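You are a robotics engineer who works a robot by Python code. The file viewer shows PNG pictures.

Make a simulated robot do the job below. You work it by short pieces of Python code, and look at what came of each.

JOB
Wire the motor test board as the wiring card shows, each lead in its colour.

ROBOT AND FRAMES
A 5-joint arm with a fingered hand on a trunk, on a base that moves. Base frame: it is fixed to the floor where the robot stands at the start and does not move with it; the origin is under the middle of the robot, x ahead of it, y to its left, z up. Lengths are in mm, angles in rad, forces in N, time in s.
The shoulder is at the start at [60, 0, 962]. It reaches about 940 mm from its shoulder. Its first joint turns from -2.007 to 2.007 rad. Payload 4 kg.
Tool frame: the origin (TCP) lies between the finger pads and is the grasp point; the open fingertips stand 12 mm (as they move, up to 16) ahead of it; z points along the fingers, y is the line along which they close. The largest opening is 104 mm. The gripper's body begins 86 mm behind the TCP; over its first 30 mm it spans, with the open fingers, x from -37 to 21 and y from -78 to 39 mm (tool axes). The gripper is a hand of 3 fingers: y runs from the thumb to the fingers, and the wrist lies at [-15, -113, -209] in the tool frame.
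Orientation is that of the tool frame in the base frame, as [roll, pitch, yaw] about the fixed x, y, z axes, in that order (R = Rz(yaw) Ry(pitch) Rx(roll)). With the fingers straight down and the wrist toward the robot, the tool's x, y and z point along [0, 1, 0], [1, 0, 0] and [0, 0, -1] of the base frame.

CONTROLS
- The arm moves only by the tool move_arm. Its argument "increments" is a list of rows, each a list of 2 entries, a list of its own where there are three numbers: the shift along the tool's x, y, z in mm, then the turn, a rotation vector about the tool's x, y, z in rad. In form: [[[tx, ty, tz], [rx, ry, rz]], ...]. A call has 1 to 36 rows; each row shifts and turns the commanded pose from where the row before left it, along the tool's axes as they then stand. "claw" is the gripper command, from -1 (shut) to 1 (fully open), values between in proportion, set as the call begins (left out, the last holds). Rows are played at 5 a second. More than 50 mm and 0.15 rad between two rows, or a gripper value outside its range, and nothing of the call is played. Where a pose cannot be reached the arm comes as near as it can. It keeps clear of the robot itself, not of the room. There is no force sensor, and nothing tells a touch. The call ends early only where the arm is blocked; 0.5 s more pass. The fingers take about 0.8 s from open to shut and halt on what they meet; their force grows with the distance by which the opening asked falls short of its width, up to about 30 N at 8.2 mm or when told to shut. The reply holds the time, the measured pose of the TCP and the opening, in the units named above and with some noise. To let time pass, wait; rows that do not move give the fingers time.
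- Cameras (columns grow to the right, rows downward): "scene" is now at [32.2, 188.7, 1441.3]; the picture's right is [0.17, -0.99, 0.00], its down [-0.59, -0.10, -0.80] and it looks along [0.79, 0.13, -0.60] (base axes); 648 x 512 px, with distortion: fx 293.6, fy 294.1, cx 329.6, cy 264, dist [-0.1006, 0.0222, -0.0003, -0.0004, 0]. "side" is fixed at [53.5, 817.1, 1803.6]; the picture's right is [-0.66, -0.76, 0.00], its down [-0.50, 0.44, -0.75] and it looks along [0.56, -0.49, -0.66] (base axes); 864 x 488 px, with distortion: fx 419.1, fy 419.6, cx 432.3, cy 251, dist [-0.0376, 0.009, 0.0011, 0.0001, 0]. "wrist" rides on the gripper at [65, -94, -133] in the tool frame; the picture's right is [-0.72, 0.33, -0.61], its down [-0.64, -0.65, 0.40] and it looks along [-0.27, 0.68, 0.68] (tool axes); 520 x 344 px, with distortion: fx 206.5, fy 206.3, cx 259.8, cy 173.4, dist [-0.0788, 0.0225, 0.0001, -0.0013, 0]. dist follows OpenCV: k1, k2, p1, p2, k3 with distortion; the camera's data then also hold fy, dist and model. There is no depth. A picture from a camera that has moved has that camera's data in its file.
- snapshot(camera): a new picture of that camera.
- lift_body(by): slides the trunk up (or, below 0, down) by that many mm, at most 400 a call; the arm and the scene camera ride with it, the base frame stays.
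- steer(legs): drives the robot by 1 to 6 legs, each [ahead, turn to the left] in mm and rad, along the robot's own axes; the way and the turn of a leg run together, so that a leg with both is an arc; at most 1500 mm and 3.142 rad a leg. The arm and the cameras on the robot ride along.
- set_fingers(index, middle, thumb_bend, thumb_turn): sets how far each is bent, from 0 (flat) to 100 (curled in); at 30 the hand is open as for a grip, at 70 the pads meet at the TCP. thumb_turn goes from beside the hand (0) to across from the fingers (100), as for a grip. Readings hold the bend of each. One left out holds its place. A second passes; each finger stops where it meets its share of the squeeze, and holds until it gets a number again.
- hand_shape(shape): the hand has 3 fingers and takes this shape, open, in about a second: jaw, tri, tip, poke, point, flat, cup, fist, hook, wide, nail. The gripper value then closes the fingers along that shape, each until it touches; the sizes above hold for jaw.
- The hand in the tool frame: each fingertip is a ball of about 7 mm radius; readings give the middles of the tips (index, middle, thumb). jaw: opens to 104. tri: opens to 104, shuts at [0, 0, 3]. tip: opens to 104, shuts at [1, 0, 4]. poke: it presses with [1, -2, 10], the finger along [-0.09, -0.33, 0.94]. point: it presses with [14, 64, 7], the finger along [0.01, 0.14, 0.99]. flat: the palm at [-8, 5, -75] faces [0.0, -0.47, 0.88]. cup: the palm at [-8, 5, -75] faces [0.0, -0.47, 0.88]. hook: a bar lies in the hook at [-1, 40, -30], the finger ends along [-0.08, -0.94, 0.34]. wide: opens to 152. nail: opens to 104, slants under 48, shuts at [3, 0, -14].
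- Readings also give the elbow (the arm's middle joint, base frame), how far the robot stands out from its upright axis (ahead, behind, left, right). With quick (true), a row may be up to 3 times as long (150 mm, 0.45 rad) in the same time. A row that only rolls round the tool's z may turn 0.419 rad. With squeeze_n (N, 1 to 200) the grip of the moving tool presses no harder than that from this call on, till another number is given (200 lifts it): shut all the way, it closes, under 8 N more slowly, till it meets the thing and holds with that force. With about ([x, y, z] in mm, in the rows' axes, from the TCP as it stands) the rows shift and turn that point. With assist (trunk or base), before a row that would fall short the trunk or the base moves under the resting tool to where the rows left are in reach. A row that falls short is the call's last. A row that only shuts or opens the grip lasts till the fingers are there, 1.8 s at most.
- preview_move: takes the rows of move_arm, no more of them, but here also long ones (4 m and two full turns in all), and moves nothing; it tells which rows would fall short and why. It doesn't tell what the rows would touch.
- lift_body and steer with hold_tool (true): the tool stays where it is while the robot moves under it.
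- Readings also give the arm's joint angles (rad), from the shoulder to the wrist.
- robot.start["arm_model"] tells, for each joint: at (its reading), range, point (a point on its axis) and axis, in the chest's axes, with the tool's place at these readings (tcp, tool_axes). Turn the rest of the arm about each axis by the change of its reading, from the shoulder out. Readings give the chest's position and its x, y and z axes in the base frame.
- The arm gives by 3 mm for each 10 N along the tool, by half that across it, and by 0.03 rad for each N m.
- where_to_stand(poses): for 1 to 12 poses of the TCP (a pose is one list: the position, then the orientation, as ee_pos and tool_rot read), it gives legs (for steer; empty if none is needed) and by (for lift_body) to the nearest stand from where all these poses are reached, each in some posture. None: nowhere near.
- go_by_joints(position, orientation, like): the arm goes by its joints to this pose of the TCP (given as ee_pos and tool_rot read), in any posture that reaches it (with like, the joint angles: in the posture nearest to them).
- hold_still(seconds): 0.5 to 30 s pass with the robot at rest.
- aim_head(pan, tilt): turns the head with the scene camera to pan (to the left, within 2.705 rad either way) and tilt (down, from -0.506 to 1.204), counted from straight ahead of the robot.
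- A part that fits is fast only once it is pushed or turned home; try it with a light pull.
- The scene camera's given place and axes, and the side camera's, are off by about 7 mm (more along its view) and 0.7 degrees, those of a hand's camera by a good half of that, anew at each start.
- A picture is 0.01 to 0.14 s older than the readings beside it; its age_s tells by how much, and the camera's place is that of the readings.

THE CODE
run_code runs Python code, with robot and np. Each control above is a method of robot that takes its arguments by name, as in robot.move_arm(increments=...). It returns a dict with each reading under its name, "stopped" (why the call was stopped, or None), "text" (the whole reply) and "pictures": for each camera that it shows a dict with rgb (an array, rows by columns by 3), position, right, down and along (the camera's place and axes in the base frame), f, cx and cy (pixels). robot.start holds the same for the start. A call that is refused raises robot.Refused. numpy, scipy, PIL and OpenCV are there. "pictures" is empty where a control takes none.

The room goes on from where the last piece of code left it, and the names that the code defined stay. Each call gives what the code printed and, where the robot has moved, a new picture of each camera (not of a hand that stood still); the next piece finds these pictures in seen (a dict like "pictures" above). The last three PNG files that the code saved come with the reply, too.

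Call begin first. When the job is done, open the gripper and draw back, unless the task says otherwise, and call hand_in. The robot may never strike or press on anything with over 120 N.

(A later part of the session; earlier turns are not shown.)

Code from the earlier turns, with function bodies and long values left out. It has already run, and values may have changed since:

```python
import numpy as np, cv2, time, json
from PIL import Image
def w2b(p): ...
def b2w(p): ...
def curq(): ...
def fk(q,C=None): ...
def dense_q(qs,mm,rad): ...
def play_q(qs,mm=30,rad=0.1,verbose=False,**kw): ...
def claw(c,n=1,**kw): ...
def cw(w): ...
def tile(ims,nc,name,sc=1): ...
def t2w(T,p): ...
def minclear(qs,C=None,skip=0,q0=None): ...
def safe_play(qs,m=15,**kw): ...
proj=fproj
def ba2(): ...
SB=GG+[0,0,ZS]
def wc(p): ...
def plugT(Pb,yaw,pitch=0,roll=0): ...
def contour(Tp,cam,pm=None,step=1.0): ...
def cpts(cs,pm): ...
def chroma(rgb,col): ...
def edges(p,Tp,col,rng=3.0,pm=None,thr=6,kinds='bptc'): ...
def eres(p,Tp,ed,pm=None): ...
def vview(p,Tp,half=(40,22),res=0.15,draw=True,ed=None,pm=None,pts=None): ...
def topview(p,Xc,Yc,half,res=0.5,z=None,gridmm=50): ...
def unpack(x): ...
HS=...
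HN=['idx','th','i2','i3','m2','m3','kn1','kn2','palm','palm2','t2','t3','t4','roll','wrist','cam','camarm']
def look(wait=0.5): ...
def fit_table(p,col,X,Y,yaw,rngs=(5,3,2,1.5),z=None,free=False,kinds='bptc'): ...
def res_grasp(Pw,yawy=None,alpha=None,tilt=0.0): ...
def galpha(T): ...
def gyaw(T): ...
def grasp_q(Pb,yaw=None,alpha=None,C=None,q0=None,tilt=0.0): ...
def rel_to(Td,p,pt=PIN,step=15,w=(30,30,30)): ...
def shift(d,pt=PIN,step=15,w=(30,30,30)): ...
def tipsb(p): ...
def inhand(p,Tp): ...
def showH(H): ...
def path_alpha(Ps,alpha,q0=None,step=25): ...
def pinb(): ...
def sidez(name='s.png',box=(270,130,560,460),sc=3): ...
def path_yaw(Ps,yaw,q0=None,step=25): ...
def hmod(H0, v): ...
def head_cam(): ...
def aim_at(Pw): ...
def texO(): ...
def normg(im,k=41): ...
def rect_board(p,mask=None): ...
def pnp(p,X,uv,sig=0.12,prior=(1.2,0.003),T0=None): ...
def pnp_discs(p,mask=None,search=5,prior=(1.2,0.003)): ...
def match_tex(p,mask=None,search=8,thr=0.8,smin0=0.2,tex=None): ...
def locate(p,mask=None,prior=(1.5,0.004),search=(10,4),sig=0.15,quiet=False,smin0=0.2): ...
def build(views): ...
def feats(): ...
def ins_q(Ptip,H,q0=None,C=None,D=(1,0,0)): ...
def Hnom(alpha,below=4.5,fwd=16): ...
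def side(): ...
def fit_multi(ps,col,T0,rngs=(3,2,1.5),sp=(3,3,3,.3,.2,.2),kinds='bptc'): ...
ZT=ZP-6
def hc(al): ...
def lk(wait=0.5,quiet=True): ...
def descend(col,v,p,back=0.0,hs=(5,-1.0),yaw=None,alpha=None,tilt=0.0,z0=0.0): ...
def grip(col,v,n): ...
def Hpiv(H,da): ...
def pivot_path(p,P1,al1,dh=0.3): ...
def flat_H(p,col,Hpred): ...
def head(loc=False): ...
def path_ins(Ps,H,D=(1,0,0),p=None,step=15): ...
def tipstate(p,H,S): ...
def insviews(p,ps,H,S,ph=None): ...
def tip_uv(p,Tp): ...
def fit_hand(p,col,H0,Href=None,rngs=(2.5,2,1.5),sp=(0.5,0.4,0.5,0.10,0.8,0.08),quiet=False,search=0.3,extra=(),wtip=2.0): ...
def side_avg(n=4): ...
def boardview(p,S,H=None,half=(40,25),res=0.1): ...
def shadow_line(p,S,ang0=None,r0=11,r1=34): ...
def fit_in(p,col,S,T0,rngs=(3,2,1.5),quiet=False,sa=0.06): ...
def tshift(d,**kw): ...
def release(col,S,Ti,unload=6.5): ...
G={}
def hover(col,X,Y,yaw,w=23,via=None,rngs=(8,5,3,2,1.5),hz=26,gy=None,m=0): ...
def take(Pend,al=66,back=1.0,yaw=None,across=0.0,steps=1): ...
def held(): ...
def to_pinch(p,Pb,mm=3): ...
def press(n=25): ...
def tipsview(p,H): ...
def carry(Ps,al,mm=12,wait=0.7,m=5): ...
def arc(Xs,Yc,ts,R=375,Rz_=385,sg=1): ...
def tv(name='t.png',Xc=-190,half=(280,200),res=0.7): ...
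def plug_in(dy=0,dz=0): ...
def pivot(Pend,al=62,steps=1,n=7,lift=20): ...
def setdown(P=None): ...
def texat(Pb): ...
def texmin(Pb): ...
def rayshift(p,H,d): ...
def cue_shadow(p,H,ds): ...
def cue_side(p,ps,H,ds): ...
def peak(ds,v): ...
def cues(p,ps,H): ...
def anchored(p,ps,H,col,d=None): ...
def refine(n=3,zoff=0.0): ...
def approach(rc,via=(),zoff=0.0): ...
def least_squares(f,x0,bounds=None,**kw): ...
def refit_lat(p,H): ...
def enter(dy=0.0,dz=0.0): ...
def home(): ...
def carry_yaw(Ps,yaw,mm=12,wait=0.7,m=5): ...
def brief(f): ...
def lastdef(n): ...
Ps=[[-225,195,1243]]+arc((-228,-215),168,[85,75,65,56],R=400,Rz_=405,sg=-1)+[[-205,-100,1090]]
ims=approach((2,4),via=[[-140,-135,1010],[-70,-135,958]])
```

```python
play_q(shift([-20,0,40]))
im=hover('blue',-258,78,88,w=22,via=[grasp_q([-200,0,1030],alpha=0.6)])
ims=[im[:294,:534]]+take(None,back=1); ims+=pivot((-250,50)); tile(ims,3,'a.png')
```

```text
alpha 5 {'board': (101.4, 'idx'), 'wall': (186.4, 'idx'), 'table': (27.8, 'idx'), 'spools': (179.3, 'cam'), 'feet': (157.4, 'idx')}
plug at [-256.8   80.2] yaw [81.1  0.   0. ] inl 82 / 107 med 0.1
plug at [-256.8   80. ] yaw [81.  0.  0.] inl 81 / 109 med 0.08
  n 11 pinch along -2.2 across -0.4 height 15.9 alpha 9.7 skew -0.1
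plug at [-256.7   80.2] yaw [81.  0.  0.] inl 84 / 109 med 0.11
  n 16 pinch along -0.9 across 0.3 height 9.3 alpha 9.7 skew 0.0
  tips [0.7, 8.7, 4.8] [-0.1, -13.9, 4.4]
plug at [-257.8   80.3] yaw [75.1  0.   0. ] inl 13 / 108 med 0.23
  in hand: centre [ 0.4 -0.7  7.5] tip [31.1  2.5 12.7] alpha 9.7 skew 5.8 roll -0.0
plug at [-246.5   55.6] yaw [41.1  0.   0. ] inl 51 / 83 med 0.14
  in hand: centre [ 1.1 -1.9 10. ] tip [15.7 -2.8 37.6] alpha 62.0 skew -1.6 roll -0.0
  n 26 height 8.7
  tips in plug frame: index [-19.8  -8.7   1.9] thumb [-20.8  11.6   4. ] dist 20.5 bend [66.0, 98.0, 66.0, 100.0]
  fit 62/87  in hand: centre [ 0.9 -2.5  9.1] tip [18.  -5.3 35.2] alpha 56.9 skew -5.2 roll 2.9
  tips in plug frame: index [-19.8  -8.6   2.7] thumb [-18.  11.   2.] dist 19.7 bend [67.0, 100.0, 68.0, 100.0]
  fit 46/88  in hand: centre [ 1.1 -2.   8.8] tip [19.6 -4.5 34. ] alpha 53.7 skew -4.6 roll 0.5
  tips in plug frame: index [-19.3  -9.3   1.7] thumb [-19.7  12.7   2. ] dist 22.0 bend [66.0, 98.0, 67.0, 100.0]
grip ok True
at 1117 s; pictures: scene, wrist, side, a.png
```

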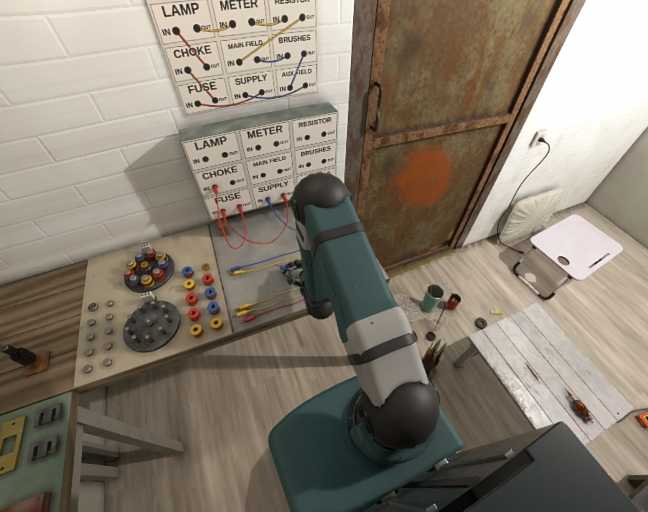

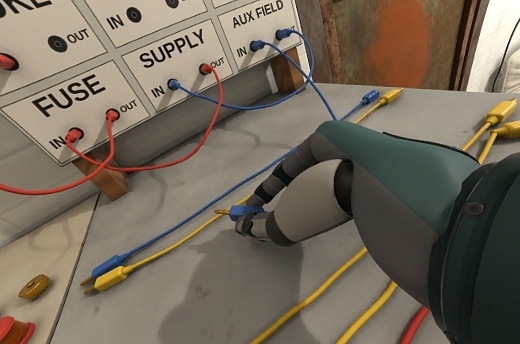

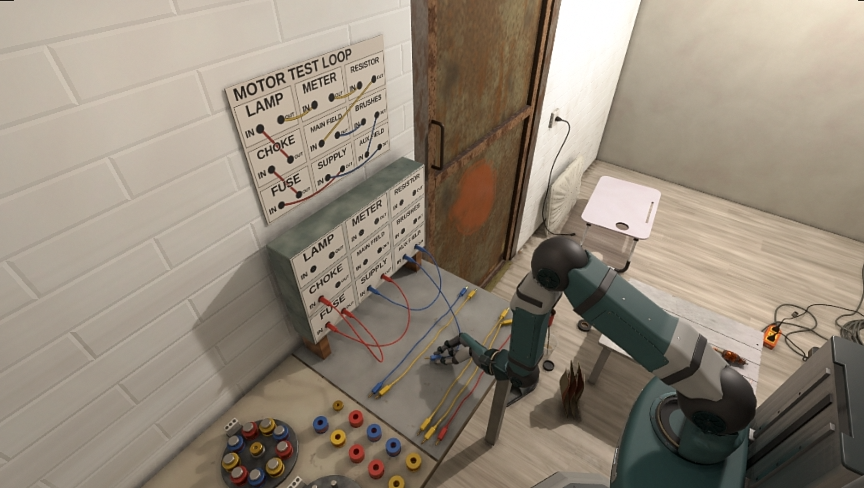

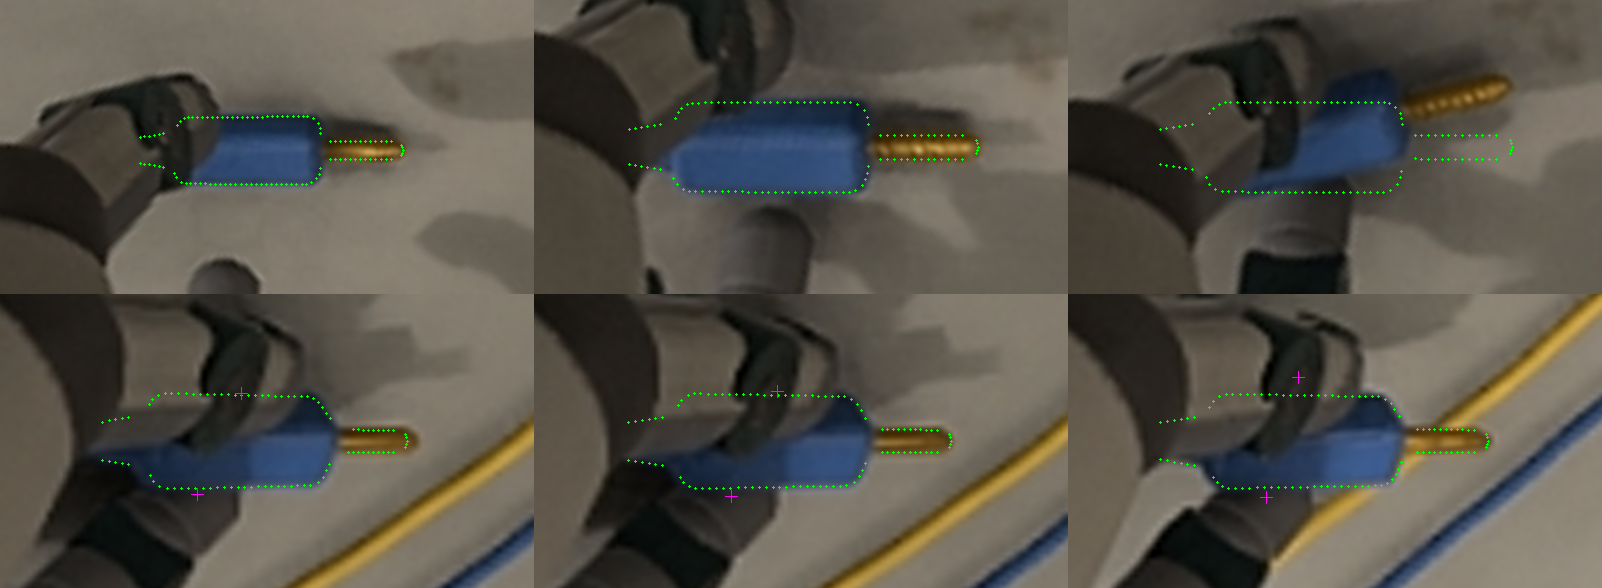

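```python
p=G['p'];a0=galpha(p['Tt'])
play_q(path_alpha([[-250,48,ZT+16]],np.radians(25)),mm=8,rad=0.05)
p=lk();G['H']=Hpiv(G['H'],np.radians(galpha(p['Tt'])-a0))
im=setdown();tile([im],1,'a.png')
```

```text
locate: only 3
  locate: only 2
  locate: only 2
  locate: only 3
plug at [-256.6   54.4] yaw [79.3  0.   0. ] inl 74 / 108 med 0.11
at 1127 s; pictures: scene, wrist, side, a.png
```

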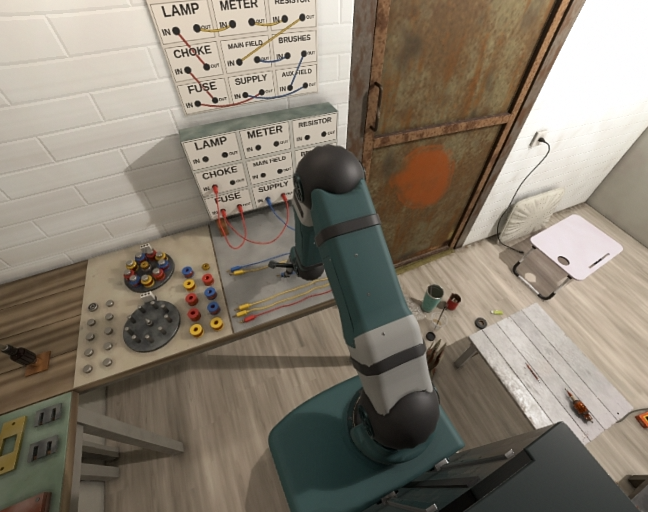

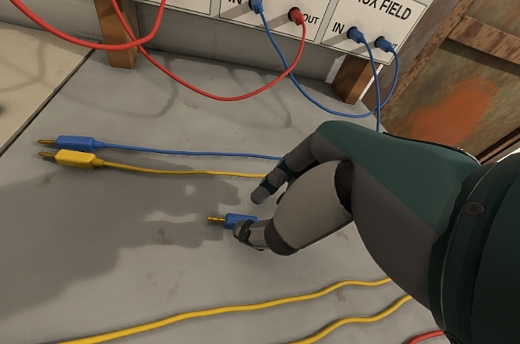

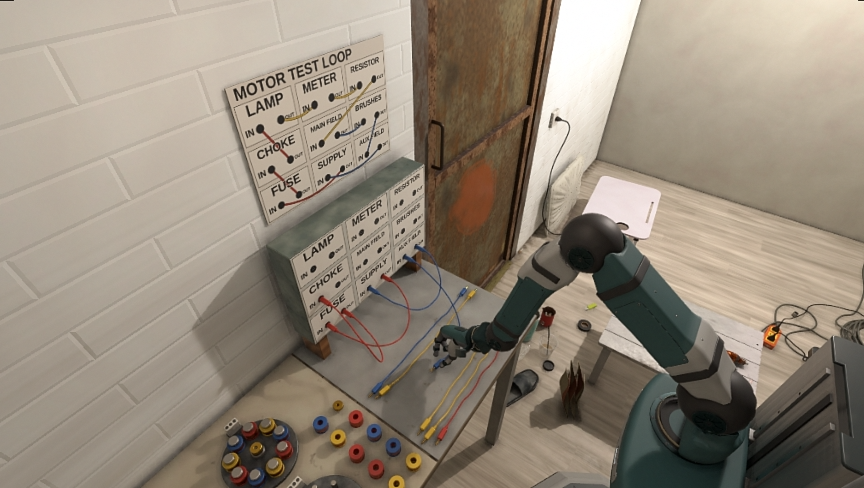

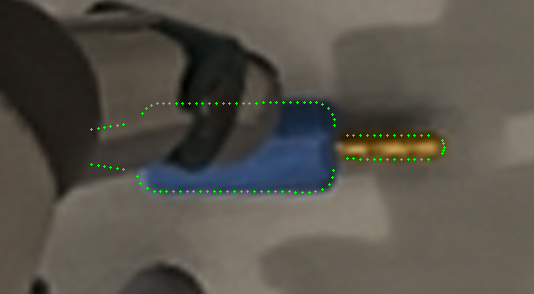

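```python
ims=take(None,back=1); tile(ims,3,'a.png')
```

```text
plug at [-257.2   54.4] yaw [79.5  0.   0. ] inl 80 / 108 med 0.06
  n 17 pinch along 0.5 across 0.7 height 16.0 alpha 9.1 skew -0.2
plug at [-257.2   54.2] yaw [79.5  0.   0. ] inl 82 / 108 med 0.12
  n 13 pinch along -1.6 across 0.5 height 10.1 alpha 8.7 skew 0.2
  tips [1.5, 11.3, 4.3] [-0.1, -12.3, 2.7]
plug at [-257.5   54.4] yaw [82.7  0.   0. ] inl 68 / 105 med 0.08
  in hand: centre [1.7 0.4 7.6] tip [32.6 -1.3 12.3] alpha 8.7 skew -3.0 roll 0.0
at 1133 s; pictures: scene, wrist, side, a.png
```

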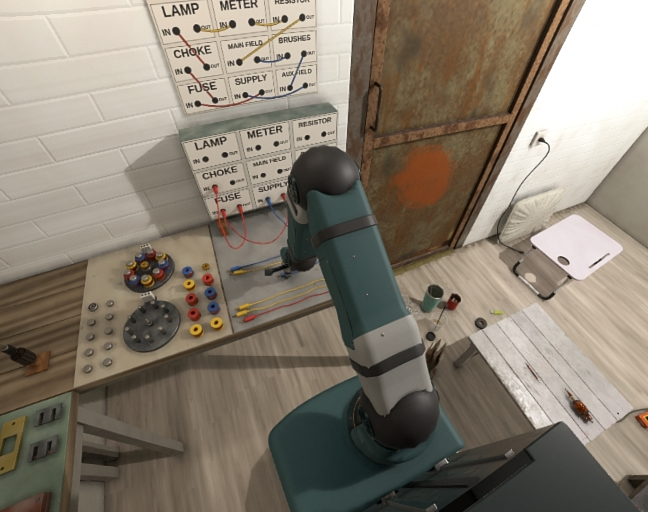

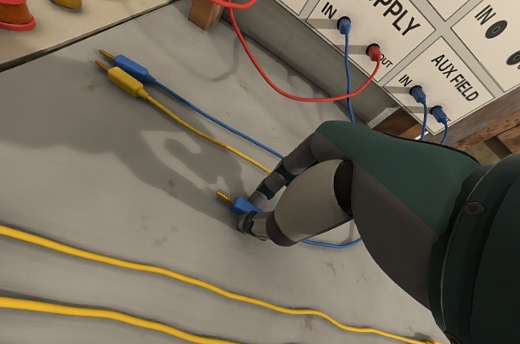

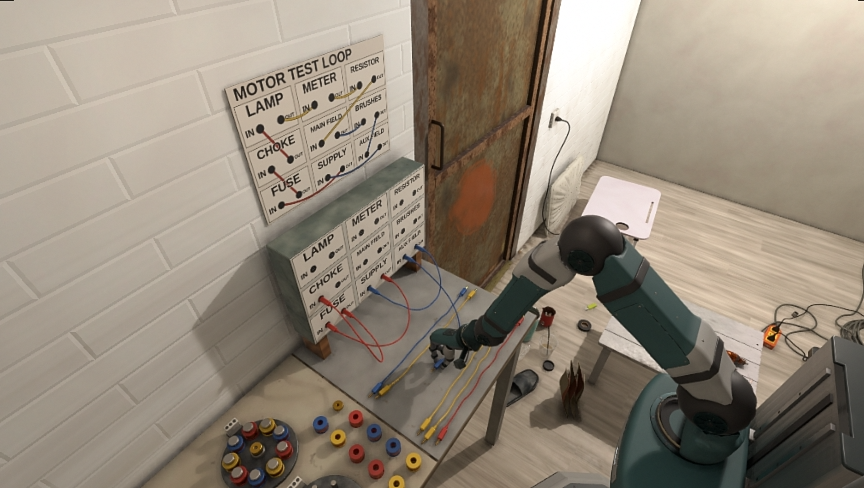

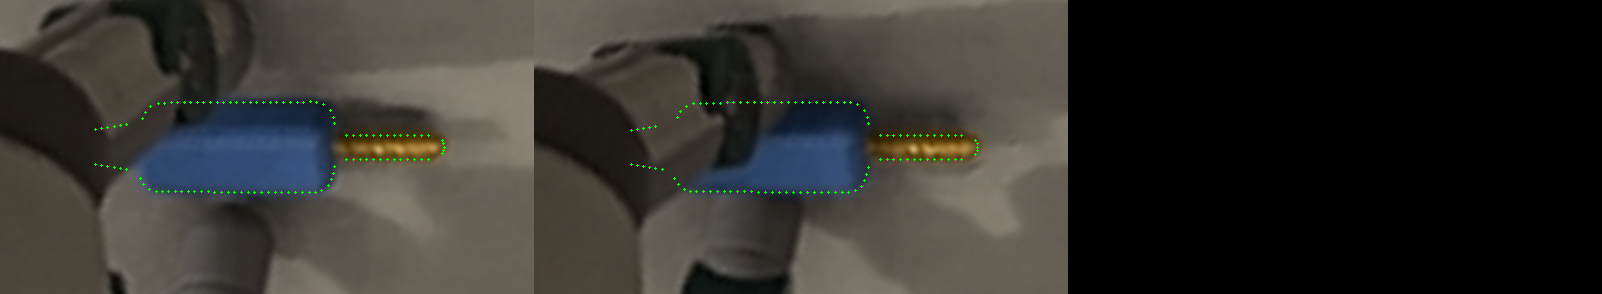

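```python
ims=pivot((-250,45)); tile(ims,3,'a.png')
```

```text
plug at [-242.6   48.6] yaw [37.9  0.   0. ] inl 50 / 82 med 0.15
  in hand: centre [0.9 1.3 9.6] tip [15.6  2.  37.2] alpha 61.9 skew 1.2 roll 0.0
  n 20 height 8.7
  tips in plug frame: index [-19.2 -10.1   3. ] thumb [-21.4  13.5   3.7] dist 23.7 bend [66.0, 97.0, 67.0, 100.0]
  fit 65/88  in hand: centre [1.1 0.8 8.5] tip [19.3 -1.8 33.9] alpha 54.4 skew -4.7 roll 1.6
  tips in plug frame: index [-19.1 -10.1   3.1] thumb [-18.7  13.5   3.3] dist 23.7 bend [67.0, 100.0, 67.0, 100.0]
  fit 54/91  in hand: centre [0.7 0.2 8.7] tip [19.2 -3.7 33.6] alpha 53.3 skew -7.2 roll 4.4
  tips in plug frame: index [-19.4 -10.3   4.1] thumb [-18.4  12.8   1.8] dist 23.3 bend [66.0, 97.0, 67.0, 100.0]
grip ok True
at 1147 s; pictures: scene, wrist, side, a.png
```

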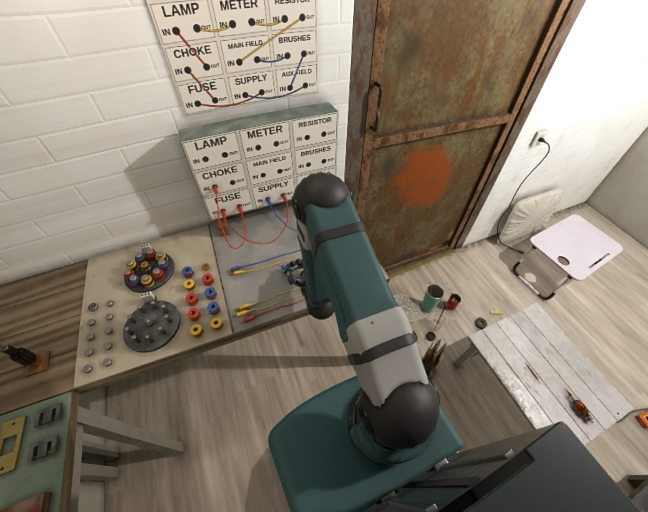

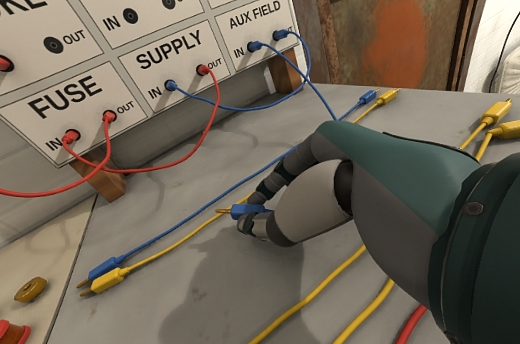

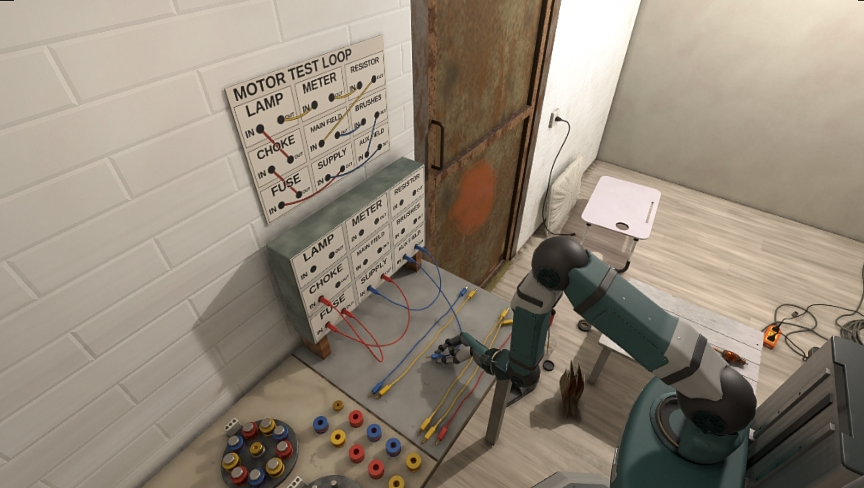

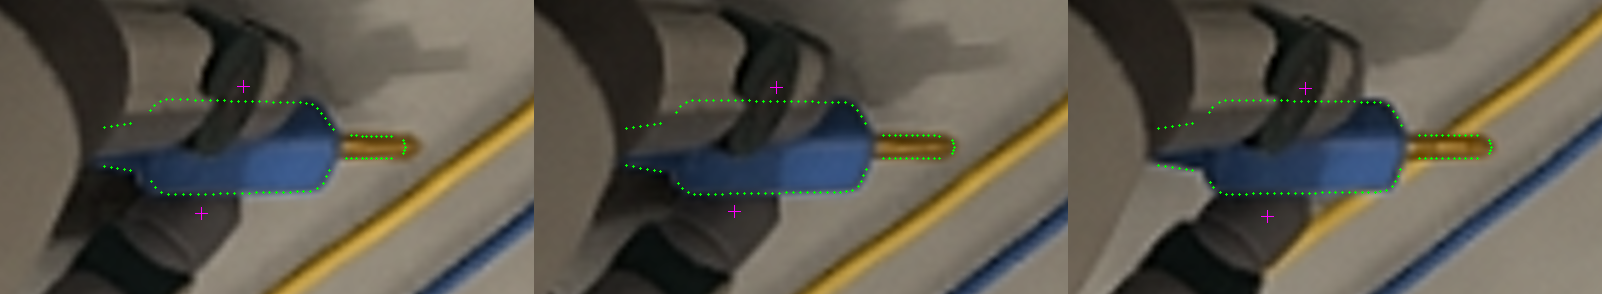

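```python
r=carry([[-235,10,900],[-215,-80,985]],70,mm=10)
ims=approach((1,5),via=[[-130,-170,1035],[-70,-189,1046]])
tile(ims,3,'c.png')
```

```text
fit 63/88  in hand: centre [1.1 0.5 8.9] tip [20.4  0.4 33.5] alpha 51.8 skew -0.3 roll 4.0
  at [-217.  -82.  983.] tips dist 24.7
{'board': (52.8, 'idx'), 'wall': (137.8, 'idx'), 'table': (157.2, 'idx'), 'spools': (350.6, 'wrist'), 'feet': (133.0, 'idx')} [0.36  0.794 1.345 0.285 1.814]
  fit 65/91  in hand: centre [1.1 0.7 8.4] tip [21.3 -1.3 32.2] alpha 49.6 skew -3.7 roll 1.9
  tip rel socket [-27.38   1.76   1.97] yaw 1.5 pitch 3.7 n 35 pinch [-62.8   0.    2.6]
  fit 66/91  in hand: centre [0.9 0.5 8.4] tip [20.7 -2.1 32.5] alpha 50.6 skew -4.8 roll 4.2
  tip rel socket [-7.83  1.35  0.12] yaw 1.7 pitch -0.2 n 35 pinch [-43.1  -0.8   3.1]
  cues toward camera: shadow 1.1 (0.18)  side chroma 1.3 (13)  side blue 1.3 (46)
  fit 68/93  in hand: centre [0.7 0.4 7.9] tip [21.  -2.6 31.5] alpha 49.4 skew -5.5 roll 5.1
  tip rel socket [-8.35  1.31  1.14] yaw 1.6 pitch 1.2 n 35 pinch [-43.1  -0.8   3.1]
  fit 60/91  in hand: centre [0.7 0.4 7.9] tip [20.7 -2.3 31.8] alpha 50.2 skew -4.9 roll 5.1
  cues toward camera: shadow 0.6 (0.15)  side chroma 0.6 (12)  side blue 0.9 (52)
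  fit 61/92  in hand: centre [0.8 0.2 7.5] tip [20.8 -2.5 31.4] alpha 50.1 skew -4.9 roll 5.8
  tip rel socket [-6.24 -0.69 -0.36] yaw -0.0 pitch -0.7 n 36 pinch [-40.7  -1.9   2.3]
at 1164 s; pictures: scene, wrist, side
```

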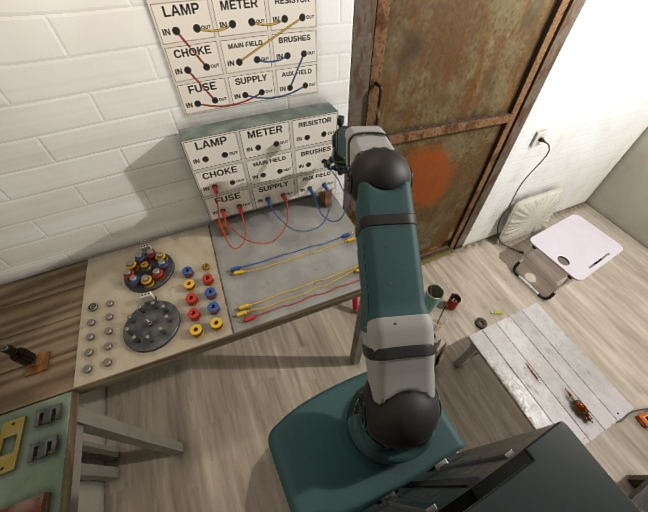

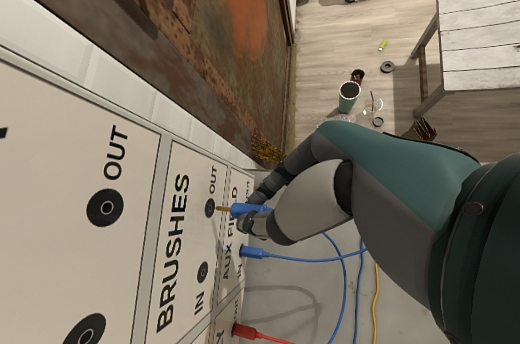

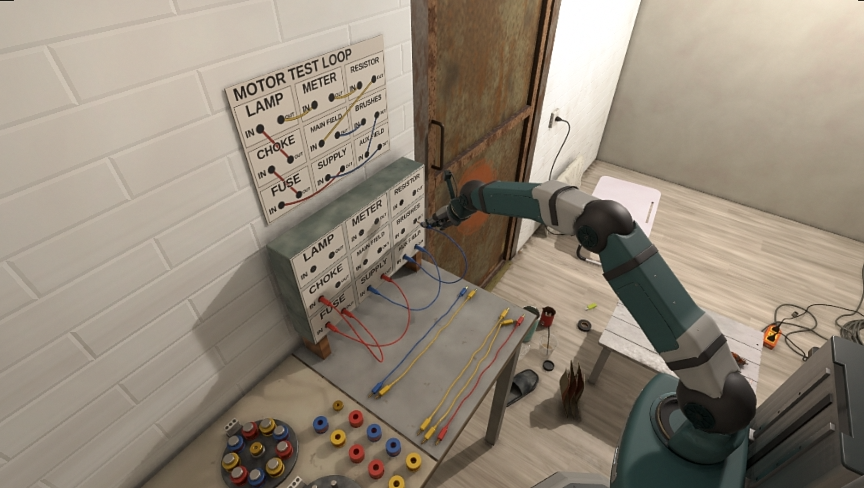

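```python
plug_in()
```

```text
tip rel socket [-1.53 -1.75  0.  ] yaw -2.8 pitch -0.2 n 34 pinch [-36.1  -1.1   2.4]
  tip rel socket [-1.53  0.48  1.09] yaw -2.7 pitch -0.1 n 32 pinch [-36.2   1.1   3.3]
  tip rel socket [-1.7   1.13 -0.55] yaw 0.0 pitch -0.1 n 33 pinch [-36.4  -0.    1.7]
  tip rel socket [ 3.51  0.89 -0.97] yaw 0.1 pitch -0.0 n 31 pinch [-31.2  -0.3   1.2]
  in socket: gap 13.3 yaw -1.4 pitch 1.0 roll 39 off [-0. -0.] inl 55 pinch [-31.2  -0.3   1.2]
  in socket: gap 11.5 yaw -0.8 pitch 1.4 roll 38 off [-0. -0.] inl 48 pinch [-28.4  -0.7   0.9]
  in socket: gap 7.9 yaw 0.8 pitch 1.1 roll 37 off [-0.2 -0. ] inl 43 pinch [-24.9  -1.6   0.3]
  in socket: gap 6.1 yaw -0.3 pitch 1.3 roll 38 off [-0.1 -0. ] inl 39 pinch [-22.8  -1.3   1.3]
  lag 2.0 slip 1.2
  in socket: gap 5.8 yaw 2.2 pitch 1.9 roll 51 off [-0. -0.] inl 42 pinch [-21.6  -0.7   1.5]
  in socket: gap 5.3 yaw 0.2 pitch 1.7 roll 57 off [-0.1 -0. ] inl 46 pinch [-29.2  -0.2  -0.6]
  in socket: gap 5.6 yaw 1.0 pitch 1.1 roll 57 off [-0.3 -0. ] inl 46 pinch [-28.8  -0.1  -0.9]
  in socket: gap 5.5 yaw 0.5 pitch 0.6 roll 55 off [-0.3 -0. ] inl 47 pinch [-27.1   0.1  -1.7]
  in socket: gap 2.1 yaw 2.1 pitch -0.1 roll 52 off [-0.4 -0. ] inl 46 pinch [-24.2  -0.8  -0.5]
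  in socket: gap 0.1 yaw 2.1 pitch -0.2 roll 48 off [-0.4  0. ] inl 47 pinch [-21.9  -0.6  -0.9]
  lag 4.1 [[1.8, 9.3, 4.1], [-9.4, -2.4, -59.1], [-1.2, -9.8, 1.9]]
  in socket: gap -0.1 yaw 0.5 pitch -0.4 roll 48 off [-0.2  0. ] inl 62 pinch [-24.9   0.1  -0.4]
HOME (1, 5)
at 1192 s; pictures: scene, wrist, side, a.png, b.png
```

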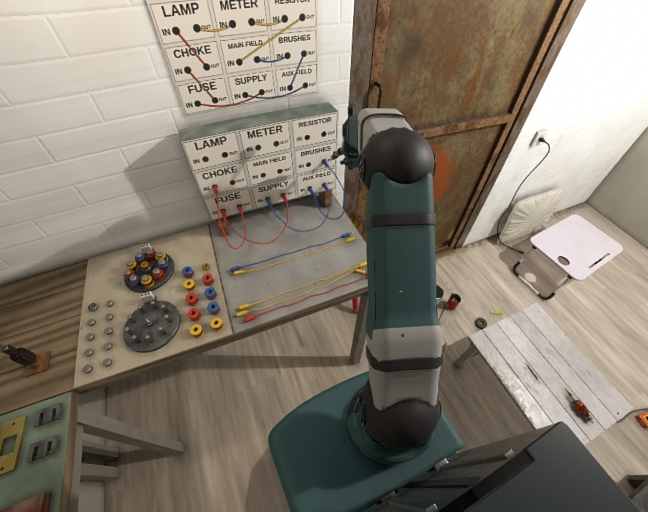

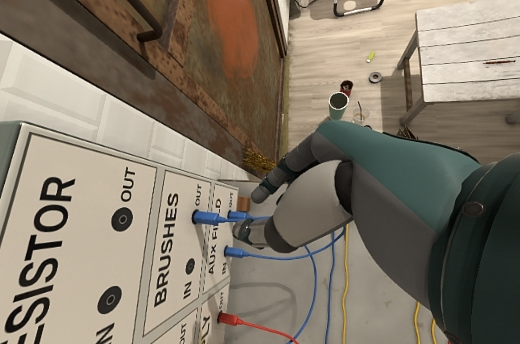

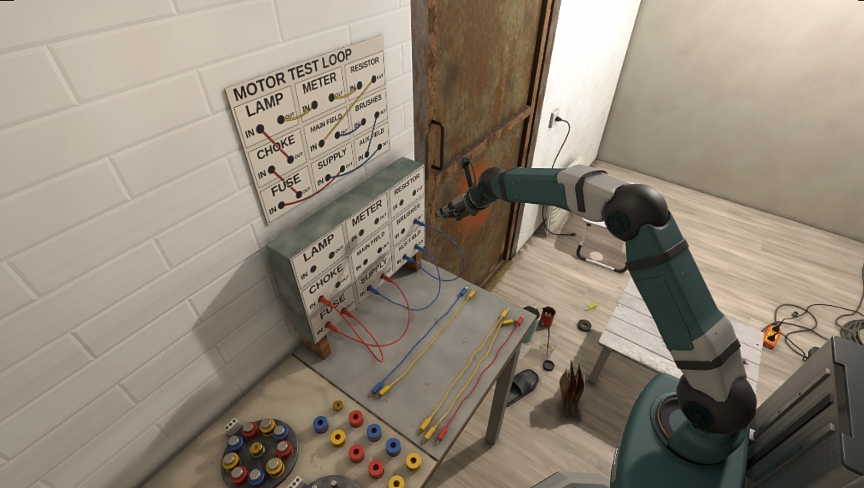

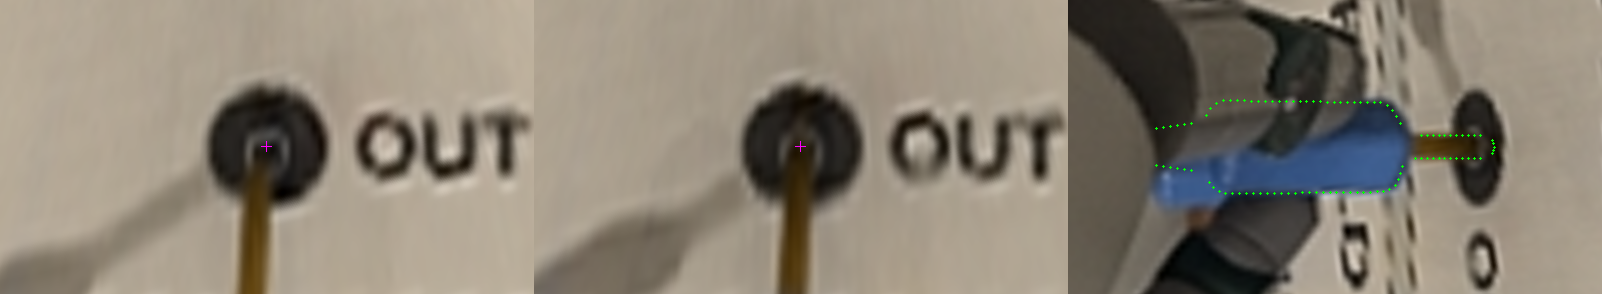

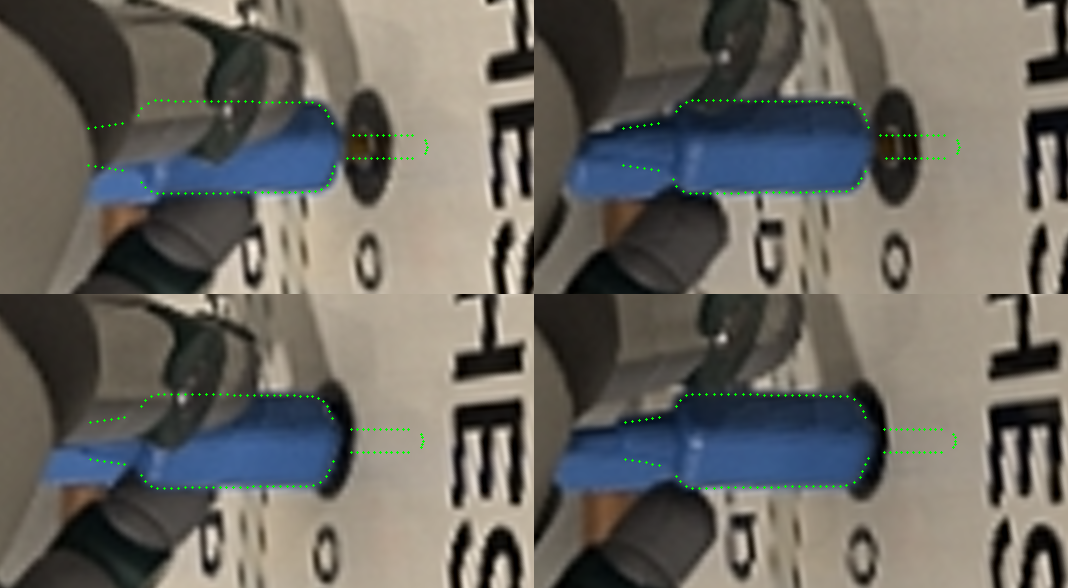

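```python
play_q(shift([-20,0,40]))
ph=head();ps=side_avg(3)
q=grasp_q([-260,150,1000],alpha=0.5);safe_play([grasp_q([-220,-60,1120],alpha=0.9),q],mm=22)
pw=lk()
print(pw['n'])
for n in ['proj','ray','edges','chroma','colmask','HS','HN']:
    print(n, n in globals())
print(lastdef('proj')[1]); print(lastdef('edges')[1]); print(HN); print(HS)
```

```text
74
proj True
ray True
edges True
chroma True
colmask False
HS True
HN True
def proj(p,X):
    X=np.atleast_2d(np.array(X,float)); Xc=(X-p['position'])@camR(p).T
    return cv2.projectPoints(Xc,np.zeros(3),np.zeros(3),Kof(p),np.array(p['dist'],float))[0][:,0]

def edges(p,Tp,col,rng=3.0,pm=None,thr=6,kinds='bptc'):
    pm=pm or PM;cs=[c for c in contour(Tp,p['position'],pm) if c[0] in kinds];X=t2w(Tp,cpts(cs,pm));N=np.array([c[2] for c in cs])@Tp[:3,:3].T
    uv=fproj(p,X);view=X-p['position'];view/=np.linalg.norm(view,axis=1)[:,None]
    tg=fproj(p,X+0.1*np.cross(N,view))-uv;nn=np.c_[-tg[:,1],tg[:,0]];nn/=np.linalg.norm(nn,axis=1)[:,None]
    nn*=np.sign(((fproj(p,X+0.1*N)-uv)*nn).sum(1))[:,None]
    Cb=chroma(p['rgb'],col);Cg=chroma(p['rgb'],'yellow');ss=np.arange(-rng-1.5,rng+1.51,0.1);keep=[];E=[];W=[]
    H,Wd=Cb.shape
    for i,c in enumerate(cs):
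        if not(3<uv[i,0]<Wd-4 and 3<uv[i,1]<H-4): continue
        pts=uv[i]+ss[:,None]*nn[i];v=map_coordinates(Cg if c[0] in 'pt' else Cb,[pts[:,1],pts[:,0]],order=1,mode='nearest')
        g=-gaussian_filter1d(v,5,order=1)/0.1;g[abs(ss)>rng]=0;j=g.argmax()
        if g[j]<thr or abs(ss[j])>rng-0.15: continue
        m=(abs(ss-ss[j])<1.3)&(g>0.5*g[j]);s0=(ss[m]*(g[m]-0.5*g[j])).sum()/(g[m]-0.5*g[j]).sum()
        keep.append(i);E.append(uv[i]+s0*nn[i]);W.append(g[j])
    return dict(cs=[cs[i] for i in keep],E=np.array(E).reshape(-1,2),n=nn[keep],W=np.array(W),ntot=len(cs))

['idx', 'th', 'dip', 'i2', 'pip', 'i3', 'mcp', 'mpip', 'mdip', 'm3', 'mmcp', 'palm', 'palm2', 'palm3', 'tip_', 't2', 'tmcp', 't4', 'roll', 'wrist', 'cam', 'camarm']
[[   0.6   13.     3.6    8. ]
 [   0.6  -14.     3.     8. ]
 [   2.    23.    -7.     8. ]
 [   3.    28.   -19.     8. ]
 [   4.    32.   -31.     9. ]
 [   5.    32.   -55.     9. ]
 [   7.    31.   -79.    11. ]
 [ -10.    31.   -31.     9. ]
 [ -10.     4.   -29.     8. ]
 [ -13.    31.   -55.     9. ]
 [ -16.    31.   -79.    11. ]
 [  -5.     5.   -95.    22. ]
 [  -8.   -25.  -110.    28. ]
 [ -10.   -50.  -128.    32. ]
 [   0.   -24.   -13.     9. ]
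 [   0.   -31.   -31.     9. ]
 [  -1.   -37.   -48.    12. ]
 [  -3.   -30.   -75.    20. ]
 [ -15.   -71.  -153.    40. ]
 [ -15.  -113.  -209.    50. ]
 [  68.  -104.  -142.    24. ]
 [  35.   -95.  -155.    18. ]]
at 1198 s; pictures: scene, wrist, side
```

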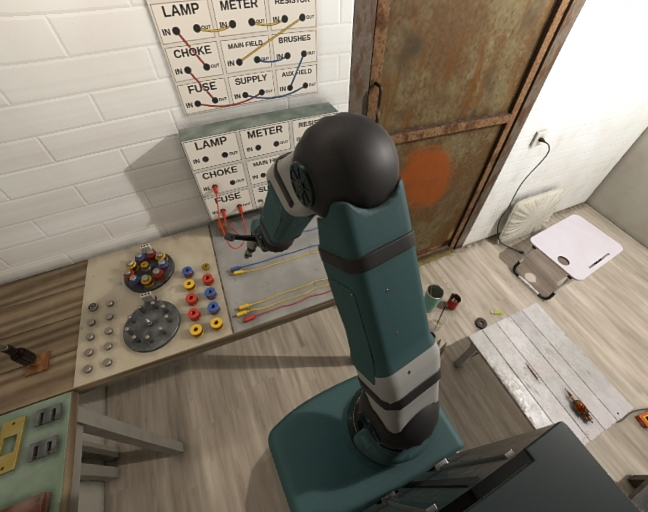

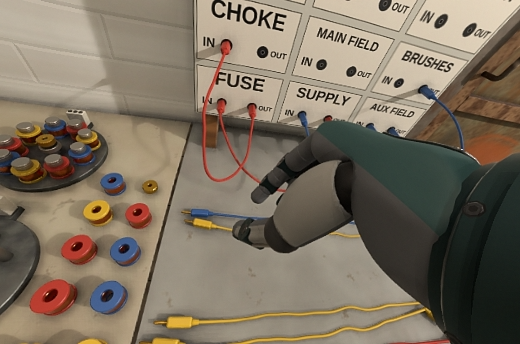

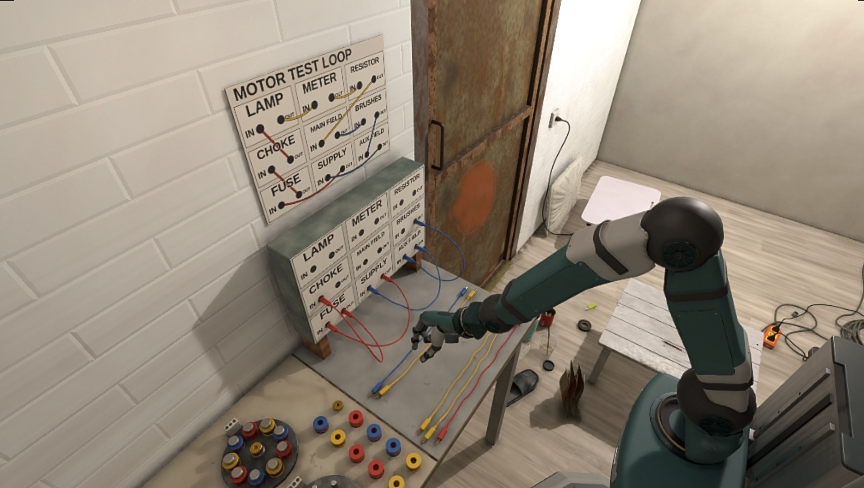

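```python
from scipy.interpolate import BSpline
from scipy.ndimage import distance_transform_edt, map_coordinates, gaussian_filter
def cmask(p,col):
    im=p['rgb'].astype(float);R,Gc,B=im[...,0],im[...,1],im[...,2]
    if col=='red': c=R-0.5*(Gc+B)-0.6*np.abs(Gc-B)
    elif col=='blue': c=B-0.5*(R+Gc)
    else: c=0.5*(R+Gc)-B-0.8*np.maximum(0,R-Gc-25)
    c=c-cv2.medianBlur(np.clip(c+128,0,255).astype(np.uint8),9)+128
    return c>9
def loopfit(a,b,col,pics,init=None):
    A=SB[a]+[-42,0,0];B=SB[b]+[-42,0,0]
    DT=[gaussian_filter(distance_transform_edt(~cmask(p,col)),0.7) for p in pics]
    t=np.linspace(0,1,50);kn=np.r_[[0]*4,[.25,.5,.75],[1]*4]
    def curve(x):
        c=np.vstack([A,A+[-28,0,-4],x.reshape(3,3),B+[-28,0,-4],B]);return BSpline(kn,c,3)(t)
    def res(x):
        P=curve(x);r=[]
        for p,d in zip(pics,DT):
            uv=proj(p,b2w(P));r.append(map_coordinates(d,[uv[:,1],uv[:,0]],order=1,mode='nearest'))
        s=np.linalg.norm(np.diff(P,axis=0),axis=1);r.append([(s.sum()-345)/8]);r.append(np.linalg.norm(np.diff(P,2,axis=0),axis=1)*0.6)
        return np.concatenate(r)
    best=None;rs=np.random.RandomState(0)
    for k in range(25):
        M=[A+(B-A)*f+[-100*w,0,-70*w] for f,w in((.2,.8),(.5,1.2),(.8,.8))];x0=np.array(M).ravel()+rs.randn(9)*25*(k>0)
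        s=least_squares(res,x0,loss='soft_l1',f_scale=1.5,max_nfev=60)
        if best is None or s.cost<best.cost: best=s
    P=curve(best.x);print(a,b,'cost %.0f'%best.cost,'minX',P[P[:,0].argmin()].round(0),'minZ',P[P[:,2].argmin()].round(0));return P
LOOPS={}
for a,b,c in [((2,5),(2,2),'blue'),((2,3),(2,0),'red'),((2,1),(1,0),'red'),((2,4),(1,5),'blue')]:
    LOOPS[(a,b)]=loopfit(a,b,c,[ph,ps]+([pw] if a==(2,1) else []))
def loopclear(qs):
    best=(999,None,None)
    for q in dense_q([curq()]+list(qs),20,0.1) if len(qs)>1 else qs:
        P=w2b(t2w(fk(q),HS[:,:3]))
        for k,L in LOOPS.items():
            d=np.linalg.norm(P[:,None]-L[None],axis=2)-HS[:,3:4]-2;i=np.unravel_index(d.argmin(),d.shape)
            if d[i]<best[0]: best=(round(float(d[i]),1),HN[i[0]],k)
    return best
for P,y in [((-190,198),80),((-170,204),90),((-170,204),75),((-170,204),105)]:
    for z in (10,40,70,100):
        q=grasp_q([P[0],P[1],ZT+z],yaw=np.radians(y));print(P,y,z,loopclear([q]))
im=ps['rgb'].copy();im=cv2.resize(im[130:460,270:560],None,fx=3,fy=3,interpolation=cv2.INTER_CUBIC)
for L in LOOPS.values():
    for u in proj(ps,b2w(L)): cv2.circle(im,(int((u[0]-270+.5)*3),int((u[1]-130+.5)*3)),1,(0,255,0),-1)
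Image.fromarray(im.astype(np.uint8)).save('a.png')
```

```text
(2, 5) (2, 2) cost 14 minX [-143.  -84.  882.] minZ [-143.  -73.  882.]
(2, 3) (2, 0) cost 6 minX [-149.   69.  886.] minZ [-148.   81.  885.]
(2, 1) (1, 0) cost 6 minX [-179.  189.  941.] minZ [-150.  156.  919.]
(2, 4) (1, 5) cost 13 minX [-176. -184.  948.] minZ [-141. -140.  920.]
(-190, 198) 80 10 (-3.7, 'mcp', ((2, 1), (1, 0)))
(-190, 198) 80 40 (-2.9, 'm3', ((2, 1), (1, 0)))
(-190, 198) 80 70 (-6.7, 'mpip', ((2, 1), (1, 0)))
(-190, 198) 80 100 (2.7, 'dip', ((2, 1), (1, 0)))
(-170, 204) 90 10 (-14.6, 'palm', ((2, 1), (1, 0)))
(-170, 204) 90 40 (-4.4, 'palm', ((2, 1), (1, 0)))
(-170, 204) 90 70 (-0.6, 'palm', ((2, 1), (1, 0)))
(-170, 204) 90 100 (-4.8, 'mcp', ((2, 1), (1, 0)))
(-170, 204) 75 10 (-9.3, 'palm', ((2, 1), (1, 0)))
(-170, 204) 75 40 (-2.0, 'm3', ((2, 1), (1, 0)))
(-170, 204) 75 70 (-1.2, 'mdip', ((2, 1), (1, 0)))
(-170, 204) 75 100 (3.2, 'mdip', ((2, 1), (1, 0)))
(-170, 204) 105 10 (-16.4, 'palm2', ((2, 1), (1, 0)))
(-170, 204) 105 40 (-14.8, 'palm', ((2, 1), (1, 0)))
(-170, 204) 105 70 (-14.9, 'palm', ((2, 1), (1, 0)))
(-170, 204) 105 100 (-6.0, 'mmcp', ((2, 1), (1, 0)))
at 1198 s; pictures: a.png
```

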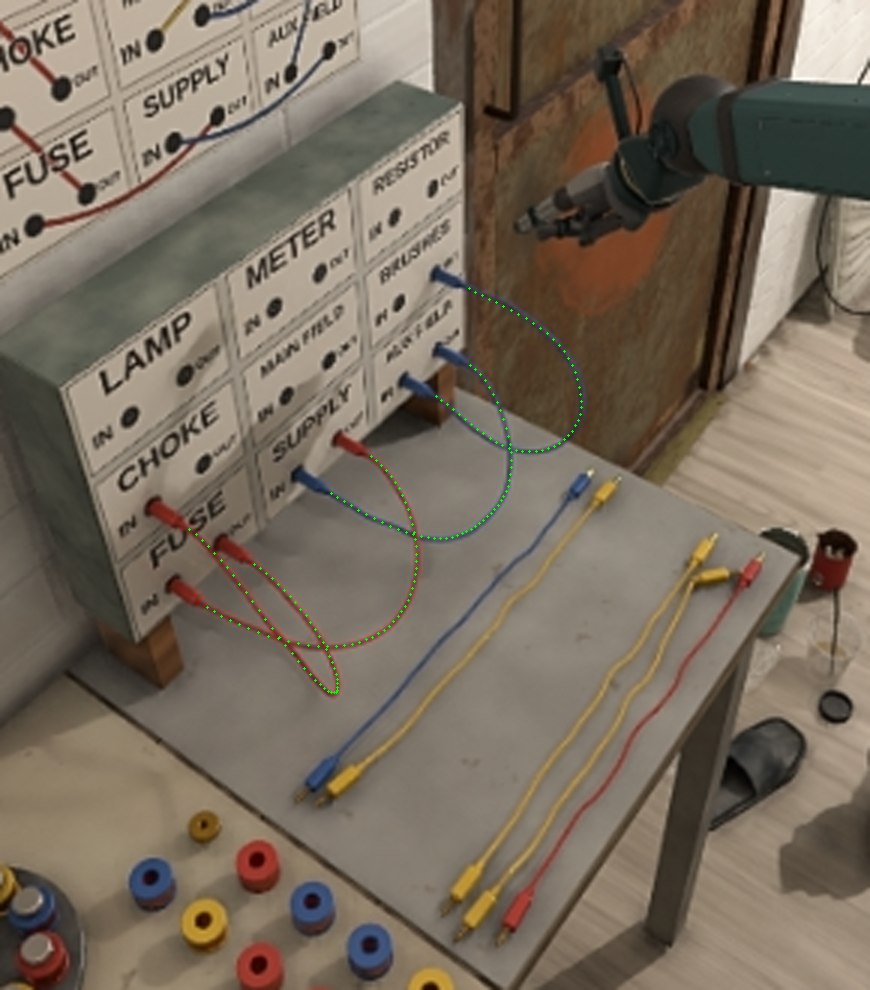

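```python
for P in [(-196,160),(-191,193),(-170,200),(-162,200)]:
    for al in (20,28,36,45):
        out=[]
        for z in (10,25,35):
            q=grasp_q([P[0],P[1],ZT+z],alpha=np.radians(al));out.append(loopclear([q])[:2]+(loopclear([q])[2][0],))
        print(P,al,'yaw %.0f'%gyaw(fk(q)),out)
```

```text
(-196, 160) 20 yaw 76 [(21.0, 'mcp', (2, 1)), (19.7, 'i3', (2, 1)), (16.4, 'i3', (2, 1))]
(-196, 160) 28 yaw 68 [(27.5, 'i3', (2, 3)), (29.4, 'pip', (2, 3)), (28.1, 'pip', (2, 3))]
(-196, 160) 36 yaw 62 [(31.3, 'i3', (2, 3)), (30.9, 'pip', (2, 3)), (29.6, 'pip', (2, 3))]
(-196, 160) 45 yaw 56 [(37.3, 'i3', (2, 3)), (34.1, 'pip', (2, 3)), (32.5, 'pip', (2, 3))]
(-191, 193) 20 yaw 79 [(-4.4, 'mcp', (2, 1)), (-5.9, 'mcp', (2, 1)), (-3.2, 'i3', (2, 1))]
(-191, 193) 28 yaw 71 [(7.6, 'mcp', (2, 1)), (4.8, 'mcp', (2, 1)), (1.1, 'i3', (2, 1))]
(-191, 193) 36 yaw 65 [(22.5, 'mcp', (2, 1)), (18.3, 'i3', (2, 1)), (11.8, 'i3', (2, 1))]
(-191, 193) 45 yaw 59 [(38.5, 'mcp', (2, 1)), (29.9, 'i3', (2, 1)), (24.0, 'i3', (2, 1))]
(-170, 200) 20 yaw 79 [(-13.4, 'palm', (2, 1)), (-8.3, 'mmcp', (2, 1)), (-1.0, 'mmcp', (2, 1))]
(-170, 200) 28 yaw 71 [(-2.8, 'mcp', (2, 1)), (-7.2, 'mcp', (2, 1)), (1.9, 'i3', (2, 1))]
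(-170, 200) 36 yaw 65 [(7.5, 'mcp', (2, 1)), (0.5, 'mcp', (2, 1)), (0.3, 'i3', (2, 1))]
(-170, 200) 45 yaw 59 [(22.6, 'mcp', (2, 1)), (15.2, 'mcp', (2, 1)), (9.1, 'i3', (2, 1))]
(-162, 200) 20 yaw 79 [(-17.5, 'palm', (2, 1)), (-10.2, 'mmcp', (2, 1)), (-2.1, 'mmcp', (2, 1))]
(-162, 200) 28 yaw 71 [(-4.3, 'palm', (2, 1)), (-5.4, 'mcp', (2, 1)), (2.5, 'mmcp', (2, 1))]
(-162, 200) 36 yaw 65 [(4.8, 'mcp', (2, 1)), (-3.7, 'mcp', (2, 1)), (0.5, 'mcp', (2, 1))]
(-162, 200) 45 yaw 59 [(19.1, 'mcp', (2, 1)), (10.9, 'mcp', (2, 1)), (6.7, 'i3', (2, 1))]
at 1198 s; pictures: none, as the robot has not moved
```

```python
claw(cw(17),squeeze_n=10)
qs=path_alpha([[-262,175,ZT+90],[-255,175,ZT+36],[-205,172,ZT+32]],np.radians(30));print(loopclear(qs),minclear(qs));safe_play(qs,m=5,mm=15)
p=lk();print(p['n'])
vb,Tb=fit_table(p,'blue',-170,204,np.radians(90),rngs=(6,4,3,2,1.5))
v,Tp=fit_table(p,'yellow',-190,198,np.radians(80),rngs=(6,4,3,2,1.5))
tile([vview(p,Tp,half=(54,36),res=0.2),vview(p,Tb,half=(54,36),res=0.2)],2,'a.png');G.update(col='yellow',v=v,p=p,Tp=Tp)
```

```text
(28.1, 'i3', ((2, 1), (1, 0))) {'board': (173.5, 'pip'), 'wall': (256.9, 'pip'), 'table': (23.8, 'idx'), 'spools': (90.2, 'th'), 'feet': (179.0, 'pip')}
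21
plug at [-169.1  206.6] yaw [90.  0.  0.] inl 86 / 109 med 0.12
plug at [-189.6  199.7] yaw [80.5  0.   0. ] inl 108 / 109 med 0.18
at 1203 s; pictures: scene, wrist, side, a.png
```

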